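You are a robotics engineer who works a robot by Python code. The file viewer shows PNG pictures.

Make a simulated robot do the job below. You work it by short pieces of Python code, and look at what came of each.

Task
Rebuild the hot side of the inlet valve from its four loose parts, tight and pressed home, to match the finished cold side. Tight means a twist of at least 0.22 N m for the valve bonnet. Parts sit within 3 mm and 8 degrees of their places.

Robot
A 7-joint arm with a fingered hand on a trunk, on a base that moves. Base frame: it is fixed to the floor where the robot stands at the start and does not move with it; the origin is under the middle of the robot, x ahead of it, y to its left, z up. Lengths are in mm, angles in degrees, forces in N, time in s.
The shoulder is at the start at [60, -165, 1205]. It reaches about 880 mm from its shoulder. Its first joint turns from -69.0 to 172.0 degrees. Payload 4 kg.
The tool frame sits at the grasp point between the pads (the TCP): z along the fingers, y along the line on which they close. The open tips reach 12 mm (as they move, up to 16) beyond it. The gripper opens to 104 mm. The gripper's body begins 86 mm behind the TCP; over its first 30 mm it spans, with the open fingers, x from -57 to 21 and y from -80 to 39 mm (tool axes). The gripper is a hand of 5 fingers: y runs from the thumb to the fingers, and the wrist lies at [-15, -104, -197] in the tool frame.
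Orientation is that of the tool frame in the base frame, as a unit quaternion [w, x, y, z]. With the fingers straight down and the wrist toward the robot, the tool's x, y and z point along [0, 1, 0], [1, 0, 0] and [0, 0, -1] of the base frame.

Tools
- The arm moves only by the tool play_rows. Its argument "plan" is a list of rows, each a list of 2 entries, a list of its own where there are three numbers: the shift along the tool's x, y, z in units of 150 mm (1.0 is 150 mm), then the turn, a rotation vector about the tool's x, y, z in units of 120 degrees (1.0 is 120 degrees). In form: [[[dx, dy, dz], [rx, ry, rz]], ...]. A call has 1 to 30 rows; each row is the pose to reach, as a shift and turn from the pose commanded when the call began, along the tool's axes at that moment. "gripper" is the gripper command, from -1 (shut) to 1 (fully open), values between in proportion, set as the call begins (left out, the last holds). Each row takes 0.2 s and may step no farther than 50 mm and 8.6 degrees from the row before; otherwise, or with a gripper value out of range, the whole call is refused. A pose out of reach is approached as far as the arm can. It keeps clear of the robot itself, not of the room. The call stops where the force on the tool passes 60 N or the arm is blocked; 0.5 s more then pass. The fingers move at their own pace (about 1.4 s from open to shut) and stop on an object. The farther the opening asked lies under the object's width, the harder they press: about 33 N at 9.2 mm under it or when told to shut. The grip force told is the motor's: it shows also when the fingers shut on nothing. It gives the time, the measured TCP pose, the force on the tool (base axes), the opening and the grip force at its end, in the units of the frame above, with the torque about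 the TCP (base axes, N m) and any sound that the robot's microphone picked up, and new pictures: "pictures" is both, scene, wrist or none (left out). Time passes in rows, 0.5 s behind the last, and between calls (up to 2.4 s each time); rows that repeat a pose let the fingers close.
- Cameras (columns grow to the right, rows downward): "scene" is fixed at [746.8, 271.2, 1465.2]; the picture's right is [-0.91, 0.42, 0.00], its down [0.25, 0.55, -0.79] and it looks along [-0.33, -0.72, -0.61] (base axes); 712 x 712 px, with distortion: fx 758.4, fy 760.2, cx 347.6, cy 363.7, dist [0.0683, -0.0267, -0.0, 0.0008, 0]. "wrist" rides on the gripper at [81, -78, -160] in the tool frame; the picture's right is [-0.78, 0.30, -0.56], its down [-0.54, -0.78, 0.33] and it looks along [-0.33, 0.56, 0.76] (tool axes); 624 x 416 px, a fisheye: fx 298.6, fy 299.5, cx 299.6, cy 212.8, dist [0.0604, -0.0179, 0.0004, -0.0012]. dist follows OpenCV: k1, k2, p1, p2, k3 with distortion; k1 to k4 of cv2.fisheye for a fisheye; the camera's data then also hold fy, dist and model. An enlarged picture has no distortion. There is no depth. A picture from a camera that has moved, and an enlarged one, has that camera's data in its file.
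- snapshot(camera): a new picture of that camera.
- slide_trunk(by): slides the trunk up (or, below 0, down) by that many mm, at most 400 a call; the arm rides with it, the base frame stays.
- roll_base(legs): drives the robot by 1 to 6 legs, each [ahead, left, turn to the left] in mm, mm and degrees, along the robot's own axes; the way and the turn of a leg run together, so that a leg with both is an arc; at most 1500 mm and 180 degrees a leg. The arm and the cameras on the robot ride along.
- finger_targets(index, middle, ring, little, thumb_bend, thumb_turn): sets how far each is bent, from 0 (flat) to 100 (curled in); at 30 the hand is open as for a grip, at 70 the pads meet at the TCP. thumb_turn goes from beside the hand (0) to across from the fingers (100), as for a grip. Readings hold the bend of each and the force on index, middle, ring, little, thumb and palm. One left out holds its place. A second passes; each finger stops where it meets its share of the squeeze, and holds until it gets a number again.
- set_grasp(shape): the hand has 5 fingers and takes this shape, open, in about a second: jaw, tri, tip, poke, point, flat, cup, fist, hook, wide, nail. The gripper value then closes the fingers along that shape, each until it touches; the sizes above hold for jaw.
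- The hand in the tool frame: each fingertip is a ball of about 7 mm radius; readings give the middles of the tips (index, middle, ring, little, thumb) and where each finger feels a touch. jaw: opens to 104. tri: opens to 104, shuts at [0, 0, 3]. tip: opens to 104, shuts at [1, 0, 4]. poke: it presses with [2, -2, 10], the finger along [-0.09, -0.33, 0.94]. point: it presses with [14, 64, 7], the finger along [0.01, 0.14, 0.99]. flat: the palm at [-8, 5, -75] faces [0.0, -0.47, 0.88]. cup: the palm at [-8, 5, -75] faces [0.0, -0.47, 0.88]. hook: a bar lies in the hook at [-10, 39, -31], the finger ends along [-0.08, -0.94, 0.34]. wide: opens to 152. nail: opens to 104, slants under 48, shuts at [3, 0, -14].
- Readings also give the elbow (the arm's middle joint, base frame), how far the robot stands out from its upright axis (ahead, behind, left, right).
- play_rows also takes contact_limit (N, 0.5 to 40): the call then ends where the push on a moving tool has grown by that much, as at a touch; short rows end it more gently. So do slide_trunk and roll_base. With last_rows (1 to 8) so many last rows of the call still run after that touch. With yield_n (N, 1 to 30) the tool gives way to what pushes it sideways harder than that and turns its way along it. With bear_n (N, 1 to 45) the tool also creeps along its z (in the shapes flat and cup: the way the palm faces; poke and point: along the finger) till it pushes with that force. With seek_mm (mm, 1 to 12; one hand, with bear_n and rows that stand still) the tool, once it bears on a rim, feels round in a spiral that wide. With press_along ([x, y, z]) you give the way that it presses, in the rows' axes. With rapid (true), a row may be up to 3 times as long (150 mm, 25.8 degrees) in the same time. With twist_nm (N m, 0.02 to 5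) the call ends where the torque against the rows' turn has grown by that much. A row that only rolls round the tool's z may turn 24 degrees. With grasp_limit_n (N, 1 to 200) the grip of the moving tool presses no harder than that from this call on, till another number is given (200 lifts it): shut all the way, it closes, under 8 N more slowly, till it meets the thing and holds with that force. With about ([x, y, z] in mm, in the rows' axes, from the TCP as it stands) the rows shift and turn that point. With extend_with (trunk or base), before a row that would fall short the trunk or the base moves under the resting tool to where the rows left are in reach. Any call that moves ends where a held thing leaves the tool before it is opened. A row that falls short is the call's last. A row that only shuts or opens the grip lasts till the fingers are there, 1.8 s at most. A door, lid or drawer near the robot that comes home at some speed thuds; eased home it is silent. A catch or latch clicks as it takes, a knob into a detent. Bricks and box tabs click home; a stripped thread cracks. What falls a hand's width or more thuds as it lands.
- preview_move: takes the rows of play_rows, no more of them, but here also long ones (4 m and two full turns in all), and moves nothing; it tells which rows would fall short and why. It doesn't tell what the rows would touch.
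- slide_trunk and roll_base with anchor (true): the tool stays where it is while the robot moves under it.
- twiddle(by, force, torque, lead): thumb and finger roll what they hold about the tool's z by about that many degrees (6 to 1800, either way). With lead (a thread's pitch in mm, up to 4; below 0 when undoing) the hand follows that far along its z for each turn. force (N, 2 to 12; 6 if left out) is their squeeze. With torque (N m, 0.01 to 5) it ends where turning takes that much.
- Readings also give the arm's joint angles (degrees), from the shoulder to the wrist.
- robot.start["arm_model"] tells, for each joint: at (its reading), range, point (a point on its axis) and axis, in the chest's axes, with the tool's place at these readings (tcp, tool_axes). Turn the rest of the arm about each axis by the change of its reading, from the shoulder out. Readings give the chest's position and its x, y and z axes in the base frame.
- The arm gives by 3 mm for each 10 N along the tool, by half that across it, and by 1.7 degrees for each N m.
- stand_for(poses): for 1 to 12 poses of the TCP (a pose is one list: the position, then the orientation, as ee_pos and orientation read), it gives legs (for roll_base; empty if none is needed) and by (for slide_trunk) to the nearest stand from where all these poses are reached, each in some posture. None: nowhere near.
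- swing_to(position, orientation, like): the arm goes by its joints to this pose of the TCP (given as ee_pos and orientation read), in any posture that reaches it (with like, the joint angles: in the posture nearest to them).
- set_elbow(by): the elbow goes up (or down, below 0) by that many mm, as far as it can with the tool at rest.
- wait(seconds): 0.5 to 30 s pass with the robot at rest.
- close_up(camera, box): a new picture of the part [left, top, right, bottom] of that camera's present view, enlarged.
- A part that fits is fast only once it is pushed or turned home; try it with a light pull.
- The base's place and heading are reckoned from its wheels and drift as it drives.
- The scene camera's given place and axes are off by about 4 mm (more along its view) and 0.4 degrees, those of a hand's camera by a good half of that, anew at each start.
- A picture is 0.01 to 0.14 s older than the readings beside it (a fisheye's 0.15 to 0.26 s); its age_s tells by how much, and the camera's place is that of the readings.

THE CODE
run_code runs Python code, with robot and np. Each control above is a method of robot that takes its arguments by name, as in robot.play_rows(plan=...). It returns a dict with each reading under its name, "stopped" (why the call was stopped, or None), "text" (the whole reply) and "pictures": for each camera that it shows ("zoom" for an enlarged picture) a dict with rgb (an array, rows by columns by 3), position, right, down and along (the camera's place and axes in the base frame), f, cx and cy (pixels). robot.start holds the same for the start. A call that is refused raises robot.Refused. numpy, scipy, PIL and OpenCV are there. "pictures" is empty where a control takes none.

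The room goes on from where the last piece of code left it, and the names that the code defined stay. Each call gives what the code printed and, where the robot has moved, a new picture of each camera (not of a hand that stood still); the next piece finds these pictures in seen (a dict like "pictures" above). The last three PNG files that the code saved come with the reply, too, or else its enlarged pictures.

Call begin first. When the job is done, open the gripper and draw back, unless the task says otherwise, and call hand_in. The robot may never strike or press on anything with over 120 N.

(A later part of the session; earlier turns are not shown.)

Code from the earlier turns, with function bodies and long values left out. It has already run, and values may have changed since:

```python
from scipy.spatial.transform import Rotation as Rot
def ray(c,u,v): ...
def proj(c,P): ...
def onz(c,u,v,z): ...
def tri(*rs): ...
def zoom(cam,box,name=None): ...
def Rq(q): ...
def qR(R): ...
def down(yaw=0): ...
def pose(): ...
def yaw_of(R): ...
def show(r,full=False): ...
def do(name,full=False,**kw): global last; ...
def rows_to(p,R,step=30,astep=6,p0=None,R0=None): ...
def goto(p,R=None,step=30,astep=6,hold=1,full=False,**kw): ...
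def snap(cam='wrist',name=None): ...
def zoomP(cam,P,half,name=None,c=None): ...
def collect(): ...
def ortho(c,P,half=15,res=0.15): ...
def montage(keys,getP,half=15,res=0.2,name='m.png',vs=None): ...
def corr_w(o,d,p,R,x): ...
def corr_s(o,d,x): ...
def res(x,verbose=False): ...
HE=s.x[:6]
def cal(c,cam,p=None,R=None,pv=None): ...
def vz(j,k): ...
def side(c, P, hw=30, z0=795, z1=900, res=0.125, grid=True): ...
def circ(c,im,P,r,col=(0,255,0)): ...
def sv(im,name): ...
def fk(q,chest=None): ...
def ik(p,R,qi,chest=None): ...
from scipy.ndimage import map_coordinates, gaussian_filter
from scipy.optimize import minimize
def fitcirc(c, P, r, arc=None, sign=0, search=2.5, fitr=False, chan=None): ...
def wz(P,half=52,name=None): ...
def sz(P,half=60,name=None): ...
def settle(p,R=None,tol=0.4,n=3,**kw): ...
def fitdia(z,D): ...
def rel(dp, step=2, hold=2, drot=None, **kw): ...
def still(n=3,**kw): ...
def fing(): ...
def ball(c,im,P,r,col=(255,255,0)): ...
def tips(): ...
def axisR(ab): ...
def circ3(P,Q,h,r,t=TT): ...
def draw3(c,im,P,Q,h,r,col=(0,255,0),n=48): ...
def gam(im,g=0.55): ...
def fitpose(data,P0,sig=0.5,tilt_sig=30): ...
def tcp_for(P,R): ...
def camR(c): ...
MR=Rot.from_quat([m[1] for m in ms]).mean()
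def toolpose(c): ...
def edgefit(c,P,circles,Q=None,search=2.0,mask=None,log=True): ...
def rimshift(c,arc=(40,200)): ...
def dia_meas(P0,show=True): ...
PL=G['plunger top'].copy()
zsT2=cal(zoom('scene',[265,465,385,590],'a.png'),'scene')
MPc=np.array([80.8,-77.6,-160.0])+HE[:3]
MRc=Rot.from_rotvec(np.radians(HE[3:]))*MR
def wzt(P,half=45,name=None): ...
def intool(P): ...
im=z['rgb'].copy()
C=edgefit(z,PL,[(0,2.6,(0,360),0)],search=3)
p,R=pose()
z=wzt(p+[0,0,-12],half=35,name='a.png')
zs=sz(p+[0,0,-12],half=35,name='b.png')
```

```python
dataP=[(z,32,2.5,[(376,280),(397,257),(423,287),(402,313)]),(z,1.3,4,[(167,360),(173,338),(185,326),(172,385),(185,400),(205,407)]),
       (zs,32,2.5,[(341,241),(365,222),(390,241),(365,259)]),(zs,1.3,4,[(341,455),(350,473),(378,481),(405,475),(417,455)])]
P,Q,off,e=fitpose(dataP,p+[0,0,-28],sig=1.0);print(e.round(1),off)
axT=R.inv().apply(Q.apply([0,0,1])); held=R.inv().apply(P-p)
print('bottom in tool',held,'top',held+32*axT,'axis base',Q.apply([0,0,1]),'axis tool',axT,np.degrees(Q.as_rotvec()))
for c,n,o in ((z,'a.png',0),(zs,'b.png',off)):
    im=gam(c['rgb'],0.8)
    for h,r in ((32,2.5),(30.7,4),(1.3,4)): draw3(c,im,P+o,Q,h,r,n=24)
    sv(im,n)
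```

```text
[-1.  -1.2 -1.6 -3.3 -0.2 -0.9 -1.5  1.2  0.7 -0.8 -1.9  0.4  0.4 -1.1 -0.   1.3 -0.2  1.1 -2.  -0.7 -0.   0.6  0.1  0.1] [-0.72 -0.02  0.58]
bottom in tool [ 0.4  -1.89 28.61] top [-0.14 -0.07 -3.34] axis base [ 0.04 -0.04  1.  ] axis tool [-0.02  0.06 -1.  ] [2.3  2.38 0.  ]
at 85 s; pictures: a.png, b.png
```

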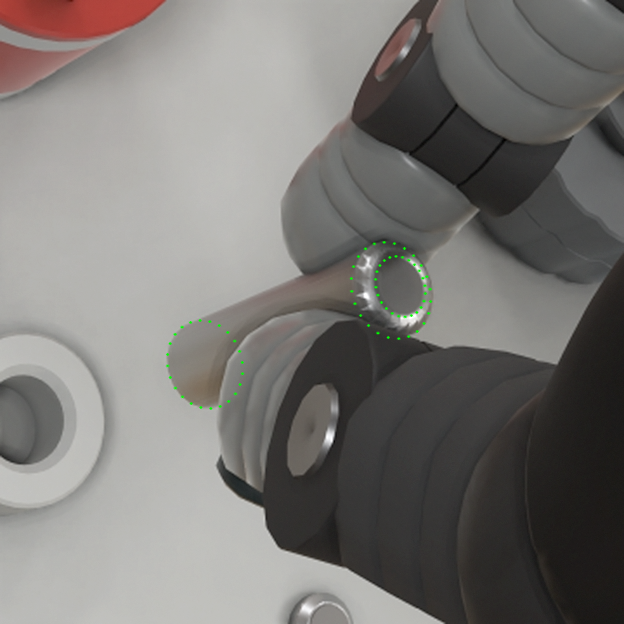

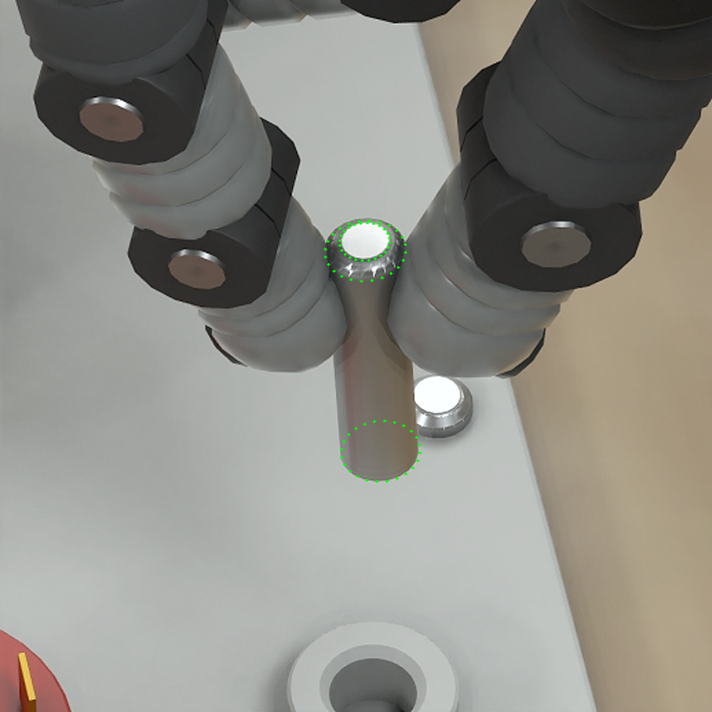

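```python
def upright(yaw,axT):
    R=down(yaw); a=R.apply(axT); v=np.cross(a,[0,0,1]); 
    return Rot.from_rotvec(v/np.linalg.norm(v)*np.arcsin(np.linalg.norm(v)))*R
RP=upright(-12,axT); print(RP.apply(axT))
HUB=np.array([727.5,-258.3,852.4])
goto([p[0],p[1],935],step=15)
goto(tcp_for([HUB[0],HUB[1],900],RP),RP,step=20,hold=2); fing()
goto(tcp_for(HUB+[0,0,6],RP),RP,step=5,hold=3,contact_limit=2); fing()
def pl_meas():
    p,R=pose()
    z=wzt(HUB+[0,0,8],half=40); zs=sz(HUB+[0,0,8],half=35)
    sh=rimshift(z); 
    P0=p+R.apply(held); a=R.apply(axT); Q=axisR(np.degrees(np.cross([0,0,1],a))[:2])
    Pw=edgefit(z,P0,[(32,2.5,(0,360),0),(1.3,4,(40,200),0)],Q=Q,search=1.5)
    print('in tool now',intool(Pw))
    z['position']=z['position']+sh; Pw=Pw+sh
    Ps=edgefit(zs,P0,[(32,2.5,(0,360),-1),(1.3,4,(0,180),0)],Q=Q,search=3)
    rw=(z['position'],(Pw+[0,0,10]-z['position'])/np.linalg.norm(Pw+[0,0,10]-z['position']))
    rs=(zs['position'],(Ps+[0,0,10]-zs['position'])/np.linalg.norm(Ps+[0,0,10]-zs['position']))
    T,e=tri(rw,rs)
    print('rimshift',sh,'wrist',Pw-HUB,'scene',Ps-HUB,'tri',T-[0,0,10]-HUB,e)
    for c,n,P in ((z,'b.png',Pw),(zs,'c.png',Ps)):
        im=gam(c['rgb'],0.7)
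        for h,r in ((32,2.5),(1.3,4)): draw3(c,im,P,Q,h,r,n=24)
        for h,r in ((843.3,12.85),(832.6,16.6),(851.5,4.3)): circ(c,im,[HUB[0],HUB[1],h],r,(255,0,0))
        sv(im,n)
    return T-[0,0,10]
Pp=pl_meas()
```

```text
[ 0. -0.  1.]
t 86.4 pos [533.2, -207.2, 936.1] yaw -29.8 z [-0.001, -0.003, -1.0] F [-1.3, -0.4, -0.3] M [0.03, 0.03, -0.02] w 0.2 g 5.8 stop None
t 89.2 pos [728.5, -256.9, 928.5] yaw -11.6 z [0.052, -0.029, -0.998] F [0.5, 0.0, 0.7] M [0.01, -0.01, -0.04] w 0.2 g 6.2 stop None
tips [0.4, 8.4, 5.0] [-0.6, -9.2, 2.5] ff [7.3, 0.0, 0.0, 0.0, 7.2, 0.0] touch [[1.0, 3.5, 4.3], None, None, None, [0.0, -3.9, 4.2]] meanF [0.14, 0.26, -0.09] None
t 91.7 pos [727.9, -257.1, 886.2] yaw -12.0 z [0.054, -0.026, -0.998] F [0.3, 0.2, -0.4] M [-0.02, 0.01, 0.03] w 0.2 g 5.8 stop None
tips [0.4, 8.4, 5.0] [1.3, -10.2, 2.8] ff [7.0, 0.0, 0.0, 0.0, 7.0, 0.1] touch [[1.3, 2.7, 3.6], None, None, None, [1.2, -4.3, 3.3]] meanF [-0.03, -0.07, -0.33] None
in tool now [ 1.5  -2.12 28.58]
rimshift [-0.22 -0.96  0.  ] wrist [-0.03  1.41  5.13] scene [-0.08  0.37  5.13] tri [-0.2   1.68  6.18] [0.3323529129159589, 0.3323529129157088]
at 92 s; pictures: scene, wrist, b.png, c.png
```

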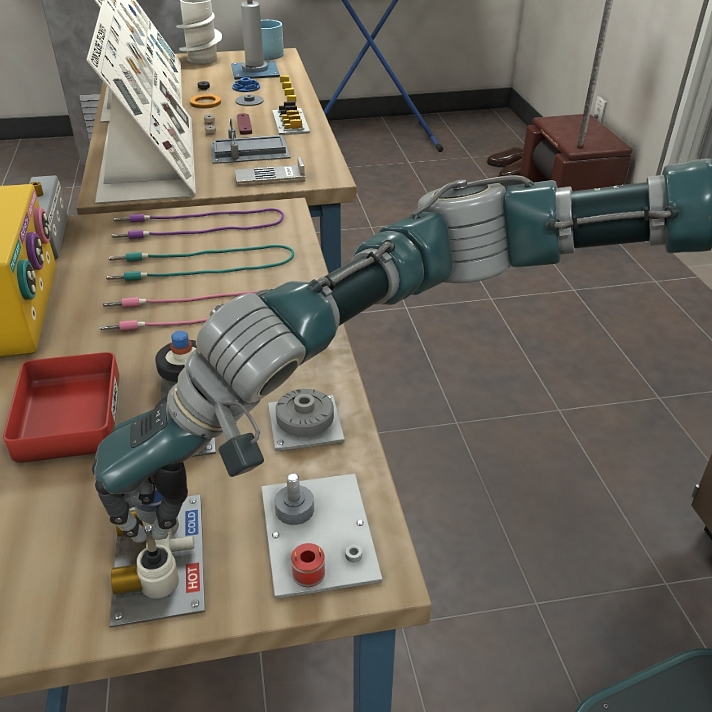

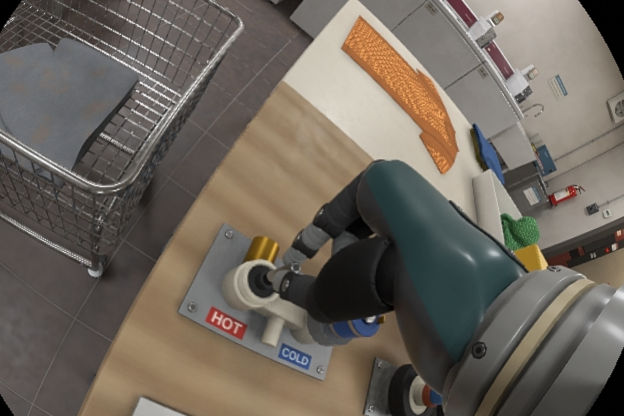

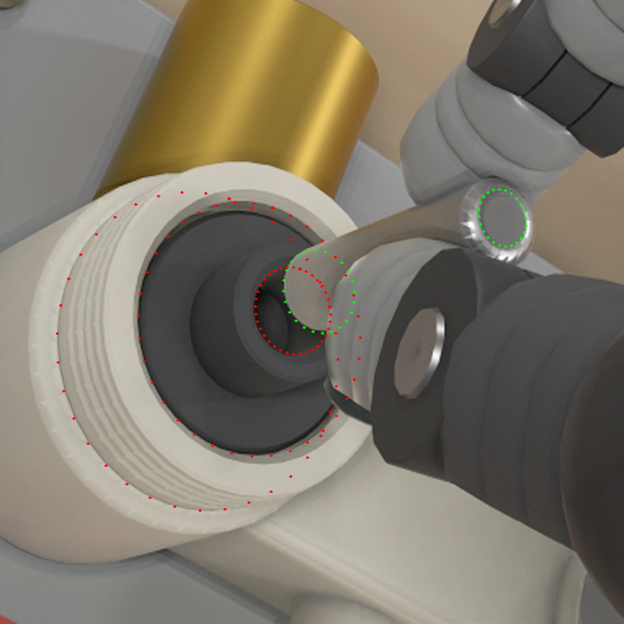

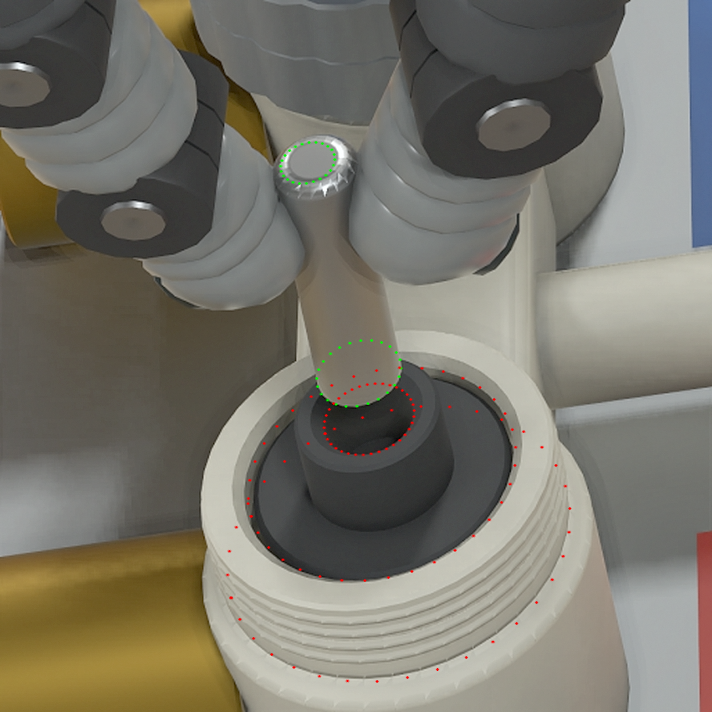

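```python
held=np.array([1.3,-2.1,28.6])
rel([0.1,-1.4,-4.3],step=1.2,hold=3,contact_limit=2); fing()
Pp=pl_meas()
```

```text
t 93.3 pos [728.7, -259.6, 882.7] yaw -12.0 z [0.054, -0.026, -0.998] F [0.4, -0.6, 0.2] M [0.04, -0.01, 0.01] w 0.2 g 6.6 stop None
tips [0.4, 8.4, 5.0] [1.3, -10.2, 2.8] ff [7.1, 0.0, 0.0, 0.0, 7.0, 0.1] touch [[0.7, 2.9, 4.3], None, None, None, [1.3, -5.5, 4.1]] meanF [0.08, 0.2, -0.13] None
in tool now [ 1.16 -2.12 28.6 ]
rimshift [-1.32  0.44  0.  ] wrist [-0.4  -0.02  1.61] scene [-0.12 -0.39  1.61] tri [-0.21 -0.28  1.48] [0.1936229590604036, 0.1936229590603078]
at 93 s; pictures: scene, wrist, b.png, c.png
```

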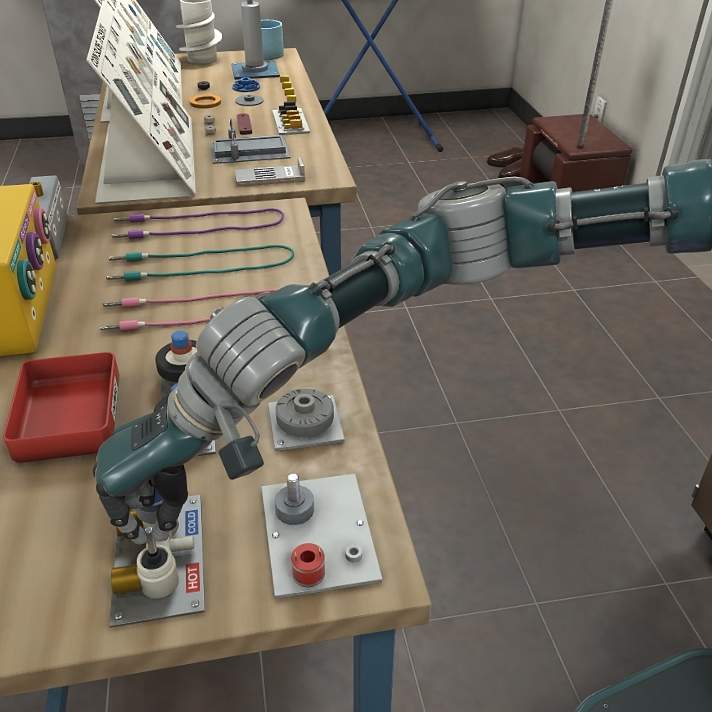

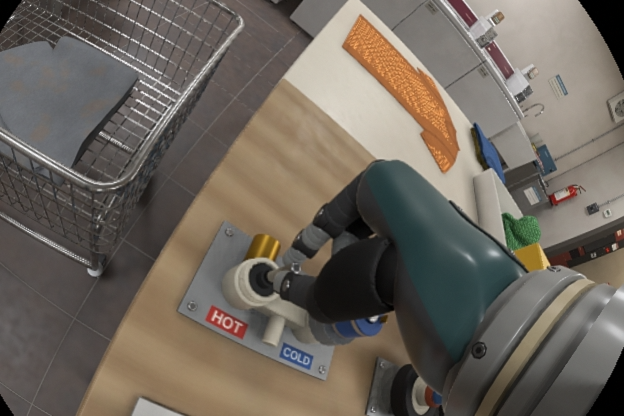

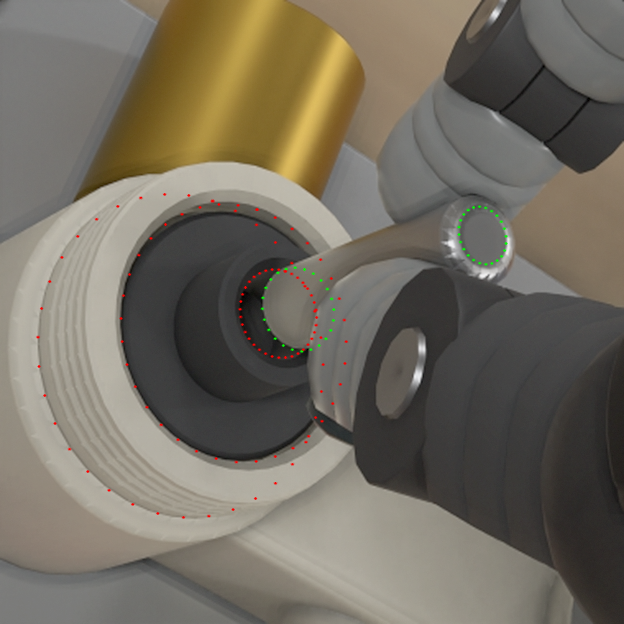

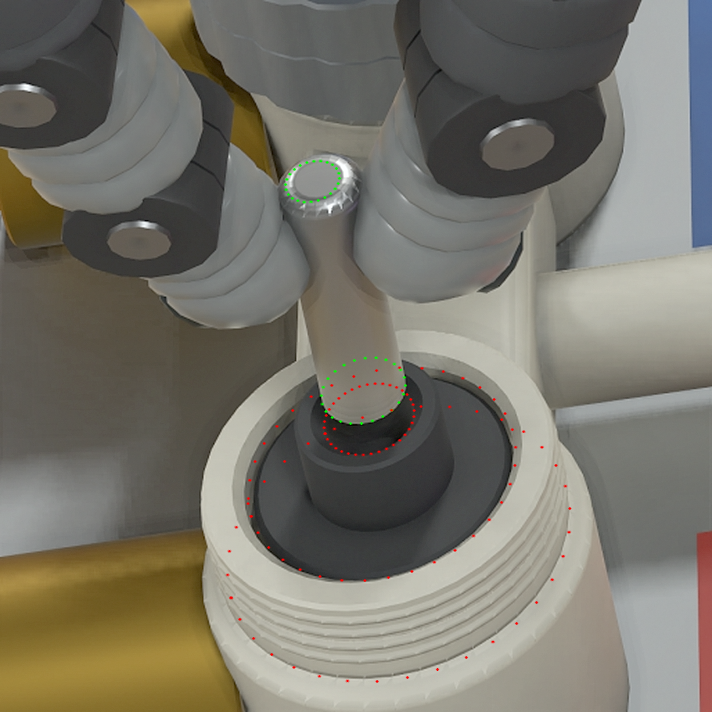

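```python
rel([0.2,0.2,-13],step=0.8,hold=2,contact_limit=2.5); fing()
Pp=pl_meas()
```

```text
t 97.3 pos [727.4, -259.9, 869.9] yaw -12.0 z [0.054, -0.026, -0.998] F [1.0, -0.2, 1.9] M [-0.05, -0.01, -0.02] w 0.2 g 5.8 stop None
tips [2.1, 8.0, 5.0] [0.5, -9.3, 3.5] ff [7.4, 0.0, 0.0, 0.0, 7.3, 0.1] touch [[1.2, 2.6, 3.8], None, None, None, [0.2, -5.1, 4.0]] meanF [-0.06, 0.28, 1.47] None
in tool now [ 0.76 -2.32 28.59]
rimshift [0.74 0.13 0.  ] wrist [  0.08  -0.97 -11.19] scene [ -0.85  -2.17 -11.19] tri [-0.85  0.41 -8.44] [0.19056501918951832, 0.1905650191897334]
at 97 s; pictures: scene, wrist, b.png, c.png
```

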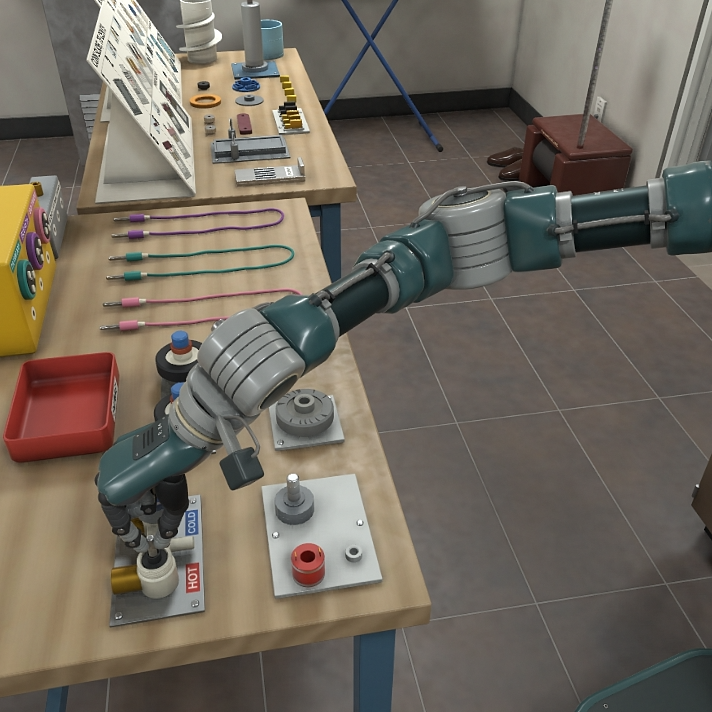

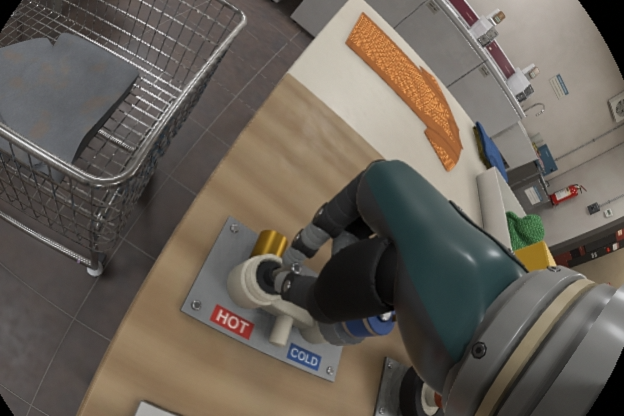

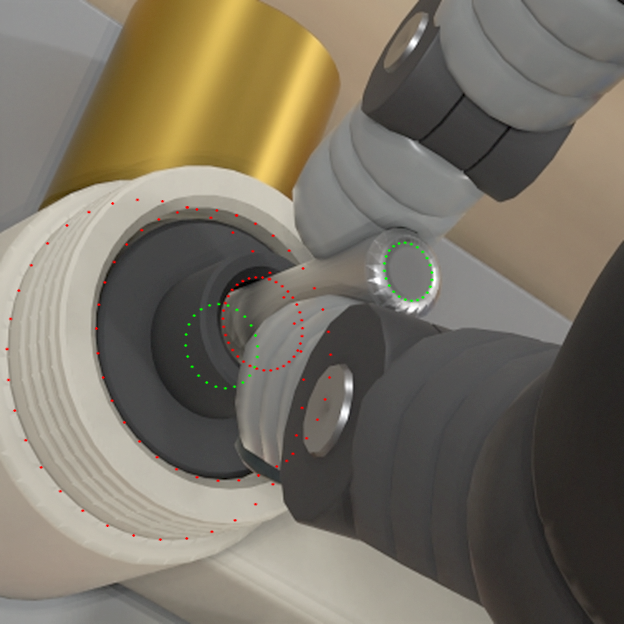

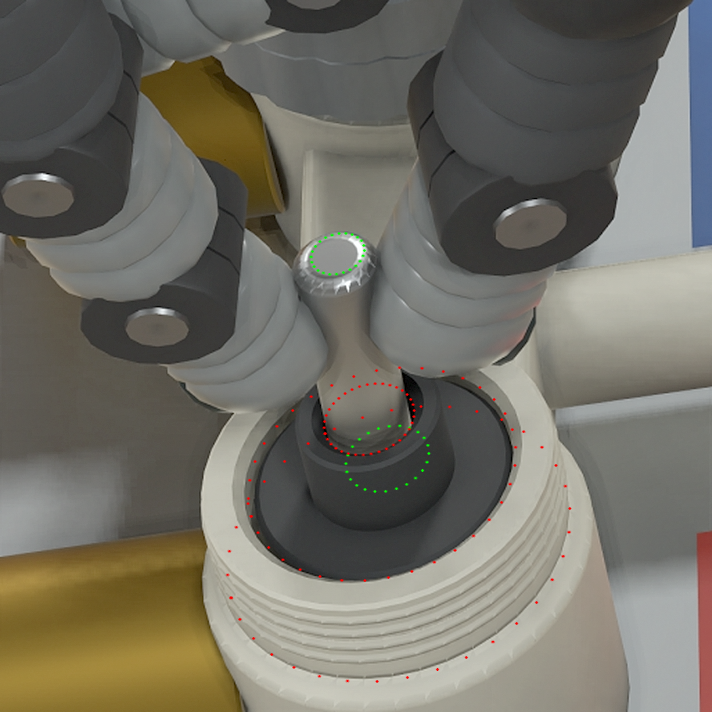

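```python
rel([0.5,0,0.5],step=1,hold=1)
still(5,gripper=-0.62); fing()
rel([0,0,35],step=5); fing()
p,R=pose()
z=wzt(HUB+[0,0,8],half=45); zs=sz(HUB+[0,0,8],half=35)
z['position']=z['position']+rimshift(z)
T0_=HUB+[0,0,23]
Pw=edgefit(z,T0_,[(0,2.5,(0,360),0)],search=3);Ps=edgefit(zs,T0_,[(0,2.5,(0,360),0)],search=3)
def rr_(c,P): d=P-c['position']; return (c['position'],d/np.linalg.norm(d))
print(Pw,Ps,tri(rr_(z,Pw),rr_(zs,Ps)))
for c,n,P in ((z,'b.png',Pw),(zs,'c.png',Ps)):
    im=gam(c['rgb'],0.7); circ(c,im,P,2.5); sv(im,n)
```

```text
t 98.0 pos [729.1, -259.3, 871.5] yaw -12.0 z [0.054, -0.026, -0.998] F [-0.8, 0.0, 0.5] M [0.0, 0.01, 0.0] w 0.2 g 5.4 stop None
t 100.2 pos [729.2, -259.4, 871.4] yaw -12.0 z [0.054, -0.026, -0.998] F [-0.1, -0.2, 0.6] M [0.03, 0.01, -0.01] w 16.1 g 0.0 stop None
tips [-0.5, 17.2, 4.3] [-0.2, -17.7, 4.7] ff [0.0, 0.0, 0.0, 0.0, 0.1, 0.0] touch None meanF [-0.27, -0.1, 0.11] None
t 102.1 pos [728.2, -258.3, 904.7] yaw -12.0 z [0.054, -0.026, -0.998] F [-0.6, -0.4, 0.6] M [-0.02, 0.01, -0.02] w 16.1 g 0.1 stop None
tips [-0.5, 17.2, 4.3] [-0.2, -17.7, 4.7] ff [0.0, 0.1, 0.0, 0.0, 0.0, 0.0] touch None meanF [0.08, -0.32, -0.28] None
[ 727.44 -258.05  875.4 ] [ 728.07 -257.93  875.4 ] (array([ 727.95, -258.79,  874.26]), [0.14112267492191882, 0.1411226749218244])
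at 102 s; pictures: scene, wrist, b.png, c.png
```

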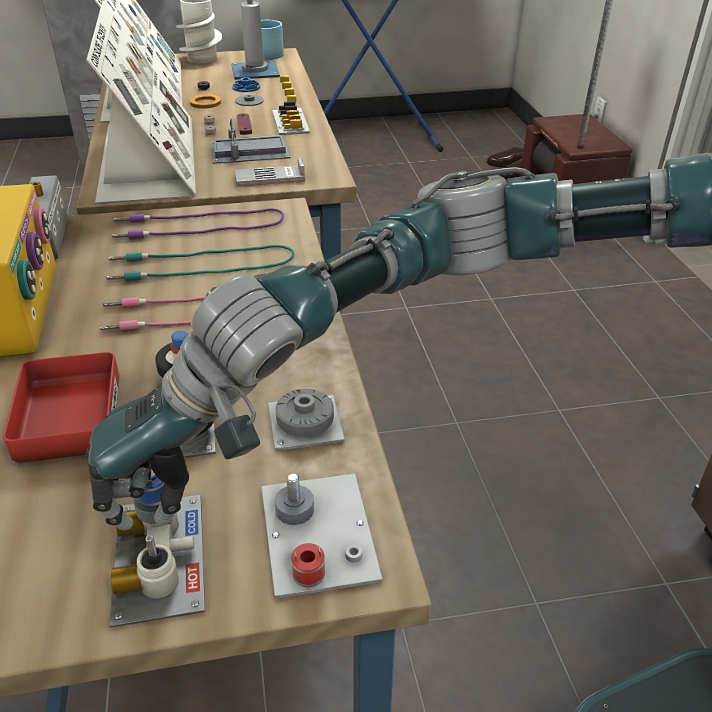

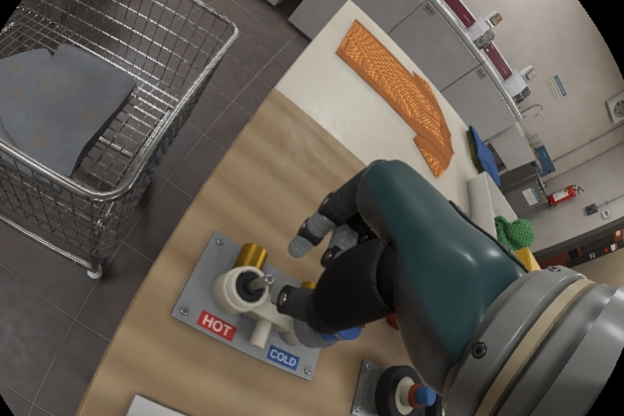

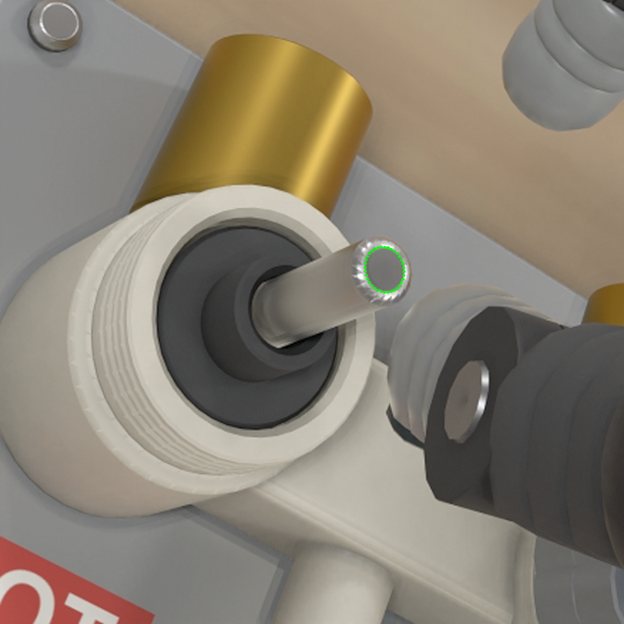

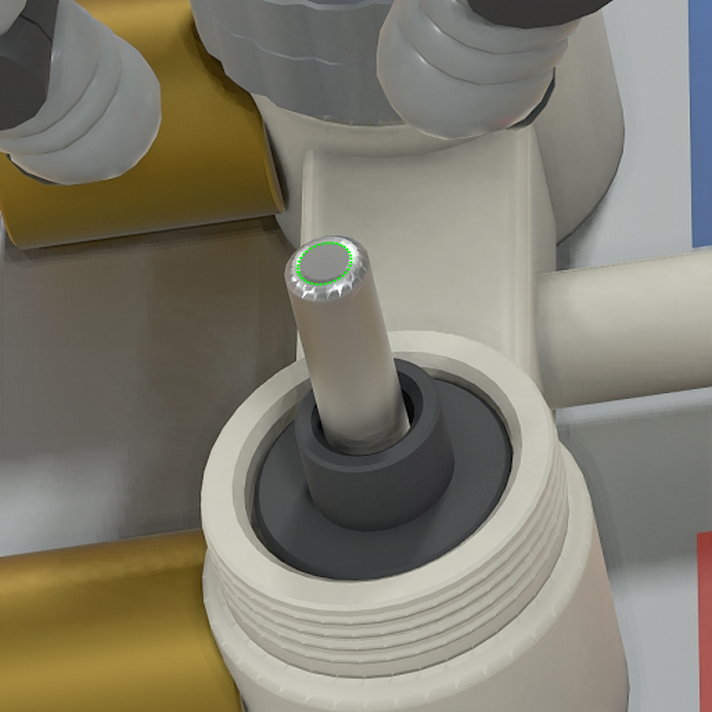

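```python
B=onz(zsT2,171,69,859.9); B=edgefit(zsT2,B,[(0,4.9,(0,360),-1)],search=1.5); print(B)
goto([728,-258,935],down(-12),step=15)
goto([B[0],B[1],925],down(-12),step=25,hold=3,gripper=-0.5)
goto([B[0],B[1],890],down(-12),step=8,hold=3,contact_limit=2); fing()
z=wzt(B+[0,0,-20],half=60); zs=sz(B+[0,0,-20],half=45)
Pw=edgefit(z,B,[(0,4.9,(0,360),0)],search=3);Ps=edgefit(zs,B,[(0,4.9,(0,360),-1)],search=3)
print(Pw,Ps,tri(rr_(z,Pw),rr_(zs,Ps)),intool(Pw))
for c,n,P in ((z,'b.png',Pw),(zs,'c.png',Ps)):
    im=gam(c['rgb'],0.8)
    for h,r in ((0,4.9),(-31.3,11.3),(-34.3,21.2),(-53,21.6)): circ(c,im,P+[0,0,h],r)
    sv(im,n)
```

```text
[ 567.99 -290.5   859.9 ]
t 103.1 pos [727.7, -258.4, 935.6] yaw -12.2 z [0.0, 0.003, -1.0] F [-0.5, -0.1, 0.1] M [-0.02, 0.01, 0.02] w 16.1 g 0.0 stop None
t 105.2 pos [568.3, -290.7, 925.5] yaw -12.2 z [0.002, 0.001, -1.0] F [0.1, -0.1, 0.7] M [-0.02, -0.02, -0.01] w 20.8 g 0.0 stop None
t 107.4 pos [567.3, -290.7, 888.6] yaw -12.2 z [-0.005, -0.004, -1.0] F [0.4, -0.7, 0.3] M [-0.01, -0.04, 0.0] w 20.8 g 0.1 stop None
tips [0.0, 19.9, 4.4] [0.8, -21.2, 3.9] ff [0.0, 0.0, 0.0, 0.1, 0.1, 0.1] touch None meanF [0.06, -0.18, -0.07] None
[ 566.72 -289.23  859.9 ] [ 568.03 -290.47  859.9 ] (array([ 567.49, -290.43,  858.98]), [0.7619799670531668, 0.7619799670530257]) [ 1.45 -0.77 28.7 ]
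at 107 s; pictures: scene, wrist, b.png, c.png
```

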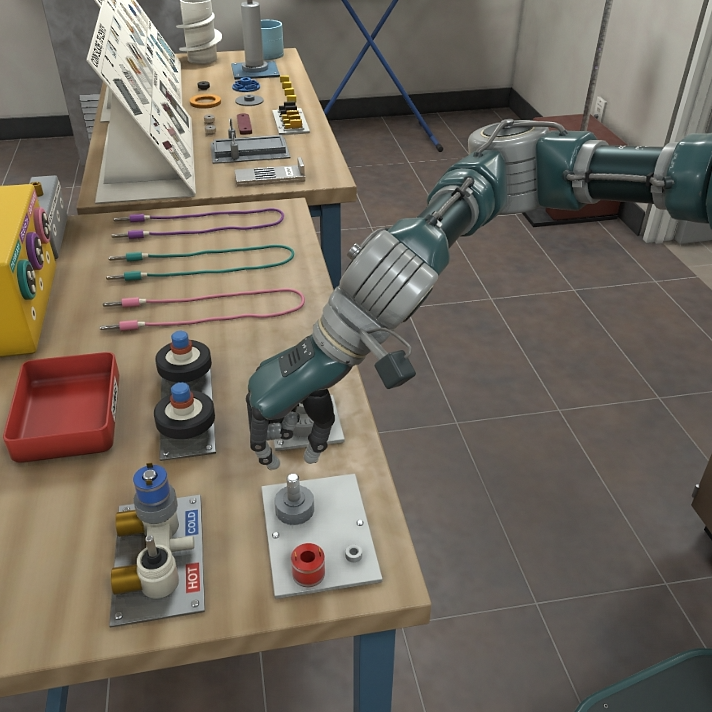

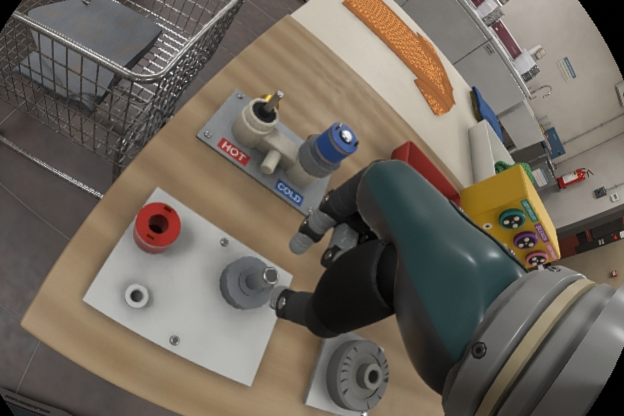

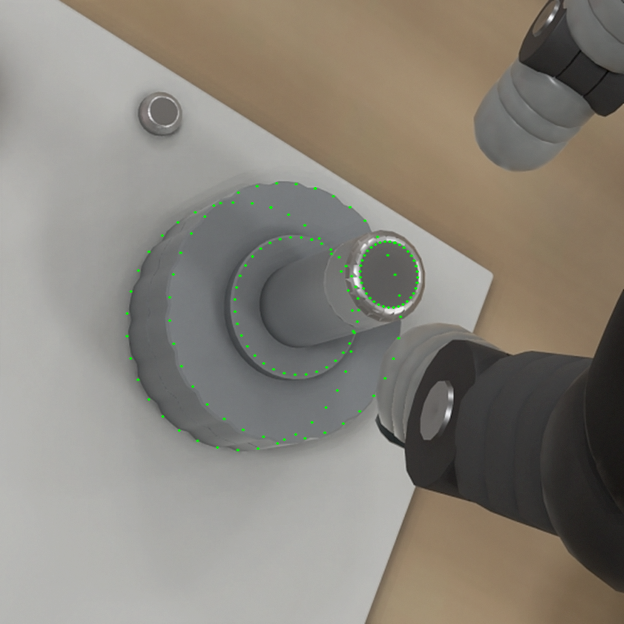

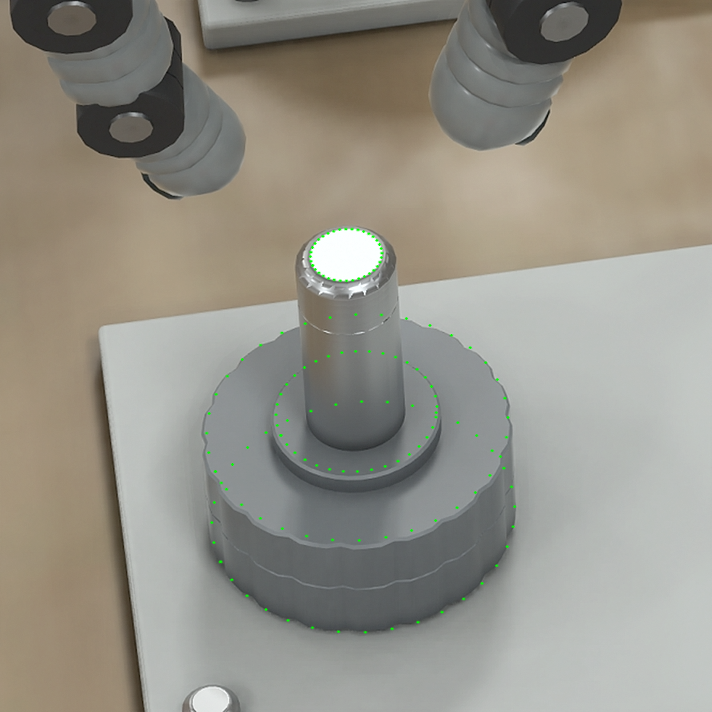

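```python
p,R=pose()
rel(R.apply([0.3,0.2,0])+[0,0,-20],step=4,hold=3,contact_limit=2)
z=wzt(B); Pw=edgefit(z,B,[(0,4.9,(0,360),0)],search=3); t=intool(Pw); print(t)
p,R=pose()
rel(R.apply([t[0]-0.8,t[1]+0.9,0])+[0,0,853.5-p[2]],step=3,hold=3,contact_limit=2); fing()
z=wzt(B); Pw=edgefit(z,B,[(0,4.9,(0,360),0)],search=3); t=intool(Pw); print(t)
still(8,gripper=-1,grasp_limit_n=9); fing()
z=wzt(B+[0,0,-20],half=60,name='b.png'); zs=sz(B+[0,0,-20],half=45,name='c.png')
```

```text
t 109.4 pos [568.0, -290.8, 869.0] yaw -12.2 z [-0.005, -0.004, -1.0] F [-0.7, -0.5, -0.7] M [0.0, 0.0, 0.01] w 20.8 g 0.1 stop None
[ 1.01 -1.34  9.1 ]
t 111.4 pos [568.4, -290.4, 854.9] yaw -12.2 z [-0.005, -0.004, -1.0] F [1.0, -0.8, -0.3] M [0.03, -0.02, -0.04] w 20.8 g 0.0 stop None
tips [0.0, 19.9, 4.4] [0.8, -21.2, 3.9] ff [0.1, 0.0, 0.1, 0.0, 0.0, 0.1] touch None meanF [-0.09, 0.11, -0.13] None
[ 0.82 -0.32 -5.  ]
t 113.8 pos [568.4, -290.4, 855.0] yaw -12.2 z [-0.005, -0.004, -1.0] F [0.3, 0.2, 0.4] M [0.04, 0.01, 0.03] w 10.1 g 8.5 stop None
tips [0.6, 12.1, 4.5] [-0.2, -11.9, 2.7] ff [8.1, 0.1, 0.0, 0.0, 8.1, 0.0] touch [[0.2, 9.1, 2.5], None, None, None, [0.4, -5.9, 2.9]] meanF [-0.17, -0.07, -0.02] None
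at 114 s; pictures: scene, wrist, b.png, c.png
```

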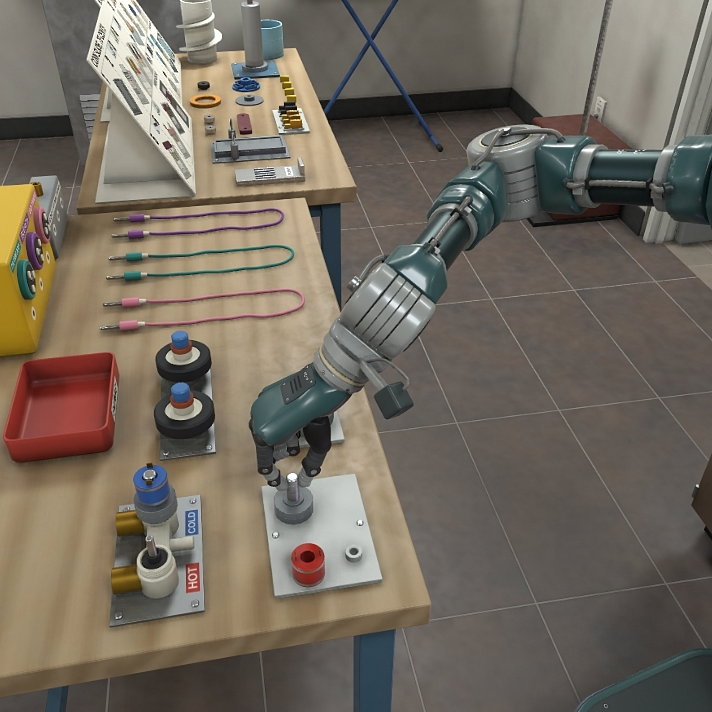

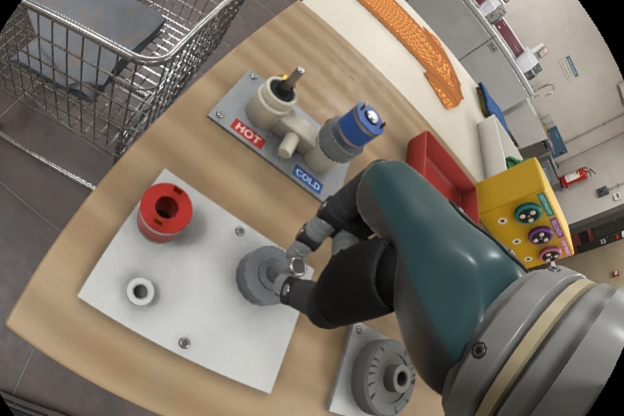

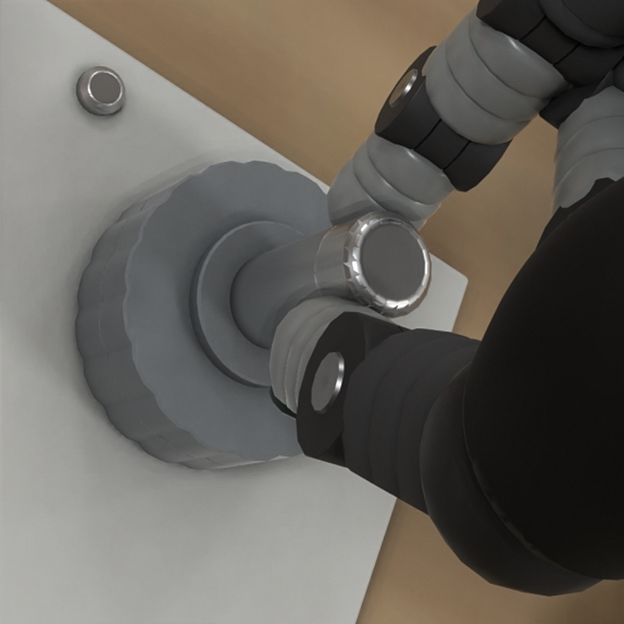

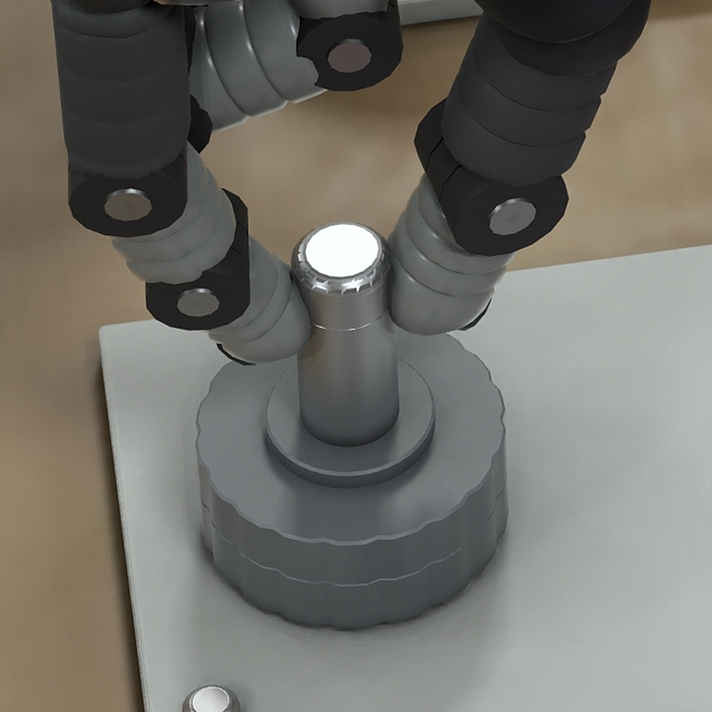

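```python
rel([0,0,12],step=2,hold=1); fing()
rel([0,0,45],step=6,hold=3); fing()
def edgefit5(cams,P0,Q0,circles,it=2,verbose=True):
    """5-dof fit of coaxial circles in several pictures; circles: per camera list of (h,r,arc,sign). The scene picture gets a small free offset."""
    out=None
    x=np.zeros(8); x[3:5]=np.degrees(Q0.as_rotvec())[:2]
    for sg,dl in ((3.0,0.5),(1.5,0.3),(1.0,0.2)):
        gs=[gaussian_filter(np.log(c['rgb'].astype(float).mean(2)+10),sg) for c in cams]
        def sc(x):
            Q=axisR(x[3:5]); tot=0
            for i,(c,g,cl) in enumerate(zip(cams,gs,circles)):
                P=P0+x[:3]+(x[5:8] if i==1 else 0)
                for h,r,arc,s_ in cl:
                    t=np.radians(np.linspace(arc[0],arc[1],40))
                    d=map_coordinates(g,proj(c,circ3(P,Q,h,r+dl,t)).T[::-1],order=1,mode='nearest')-map_coordinates(g,proj(c,circ3(P,Q,h,r-dl,t)).T[::-1],order=1,mode='nearest')
                    d=np.abs(d) if s_==0 else np.maximum(d*s_,0)
                    tot+=np.sqrt(d+1e-4).mean()
            return -tot+0.01*(x[5:8]**2).sum()
        o=minimize(sc,x,method='Powell',options={'xtol':0.01,'ftol':1e-4,'direc':np.eye(8)*0.2},bounds=[(a-2.5,a+2.5) for a in x]); 
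        if o.fun<sc(x): x=o.x
    return P0+x[:3],axisR(x[3:5]),x[5:8]
p,R=pose()
z=wzt(p+[0,0,-25],half=55,name='a.png'); zs=sz(p+[0,0,-25],half=42,name='b.png')
```

```text
t 115.8 pos [566.8, -291.5, 865.8] yaw -12.0 z [-0.005, -0.004, -1.0] F [0.2, -0.1, 0.1] M [-0.05, -0.01, -0.01] w 10.1 g 8.7 stop None
tips [0.6, 12.1, 4.5] [-0.2, -11.9, 2.7] ff [8.2, 0.0, 0.0, 0.1, 8.1, 0.0] touch [[0.7, 8.7, 3.3], None, None, None, [0.1, -6.1, 2.7]] meanF None None
t 118.0 pos [567.9, -291.5, 911.6] yaw -12.2 z [-0.005, -0.004, -1.0] F [-0.1, 0.8, -0.7] M [-0.01, 0.01, 0.04] w 10.1 g 9.3 stop None
tips [0.6, 12.1, 4.5] [-0.2, -11.9, 2.7] ff [8.2, 0.1, 0.1, 0.0, 8.1, 0.1] touch [[0.6, 8.8, 3.7], None, None, None, [-0.6, -6.5, 3.7]] meanF [0.07, -0.14, -0.21] None
at 118 s; pictures: scene, wrist, a.png, b.png
```

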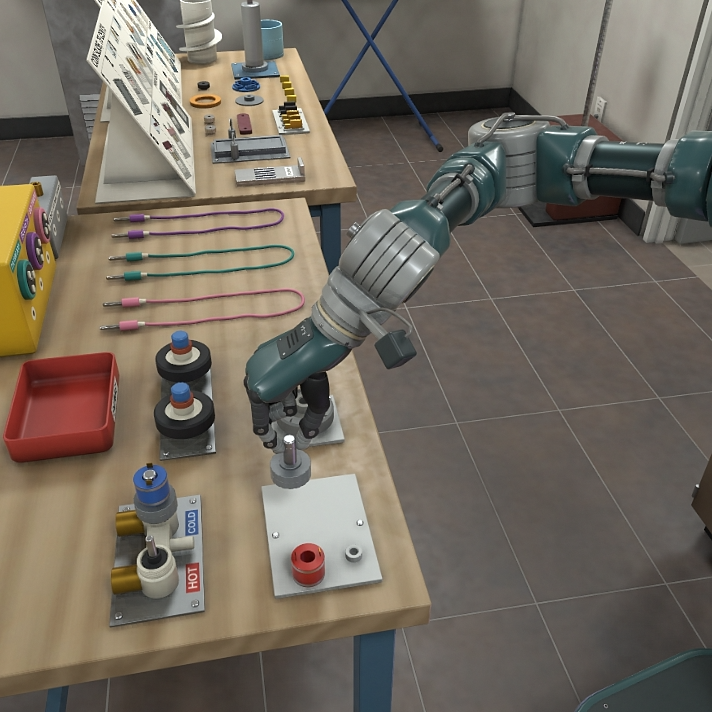

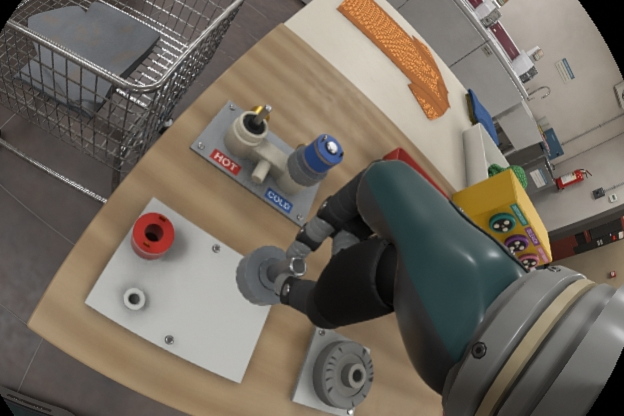

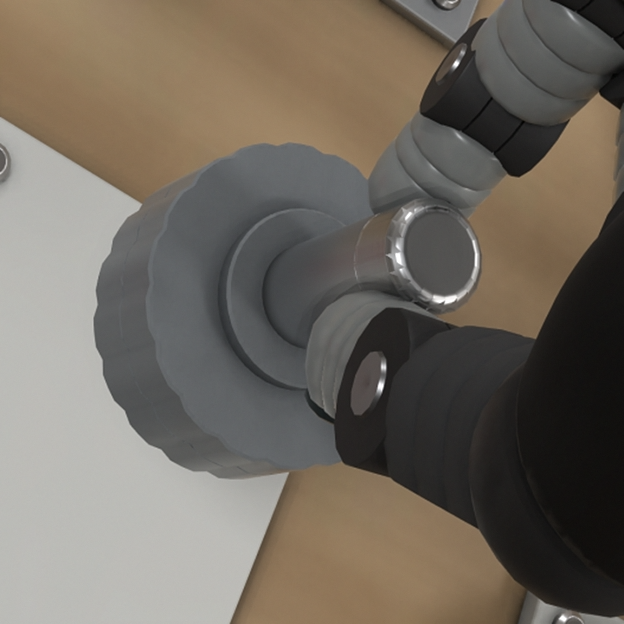

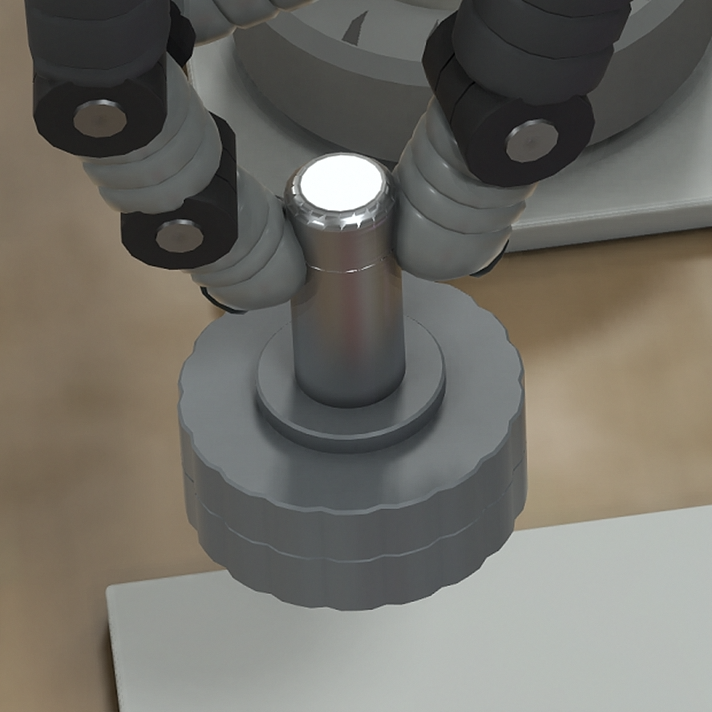

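```python
dataB=[(z,53.4,4.9,[(404,248),(432,206),(474,256),(447,297)]),(z,21.1,6.9,[(263,290),(272,262),(272,325),(290,343)]),(z,0.6,21.6,[(94,330),(104,390),(168,461),(103,262)]),
       (zs,53.4,4.9,[(299,183),(341,153),(384,181),(342,212)]),(zs,21.1,6.9,[(350,408),(320,401),(385,398)]),(zs,0.6,21.6,[(350,611),(258,592),(480,568)])]
P,Q,off,e=fitpose(dataB,p+[0,0,-48.5],sig=1.0);print(e.round(1),off)
axT=R.inv().apply(Q.apply([0,0,1])); held=R.inv().apply(P-p)
print('bottom in tool',held,'top',held+53.4*axT,'axis base',Q.apply([0,0,1]),'axis tool',axT,np.degrees(Q.as_rotvec()))
for c,n,o in ((z,'a.png',0),(zs,'b.png',off)):
    im=gam(c['rgb'],0.8)
    for h,r in ((53.4,4.9),(21.1,6.9),(0.6,21.6),(18.1,21.2)): draw3(c,im,P+o,Q,h,r,n=48)
    sv(im,n)
```

```text
[ 0.6  2.9 -2.1  3.6 -2.2 -1.2 -2.4 -2.  -0.6  3.6  0.3  0.1  2.6  1.6  1.9  1.2 -0.7 -1.7 -0.8  1.3  1.7  1.4  3.1  1.8 -0.5 -0.  -0. ] [ 3.13  1.83 -0.48]
bottom in tool [ 1.9  -0.73 43.45] top [ 2.66 -1.57 -9.94] axis base [-0.01  0.02  1.  ] axis tool [ 0.01 -0.02 -1.  ] [-1.2  -0.44  0.  ]
at 118 s; pictures: a.png, b.png
```

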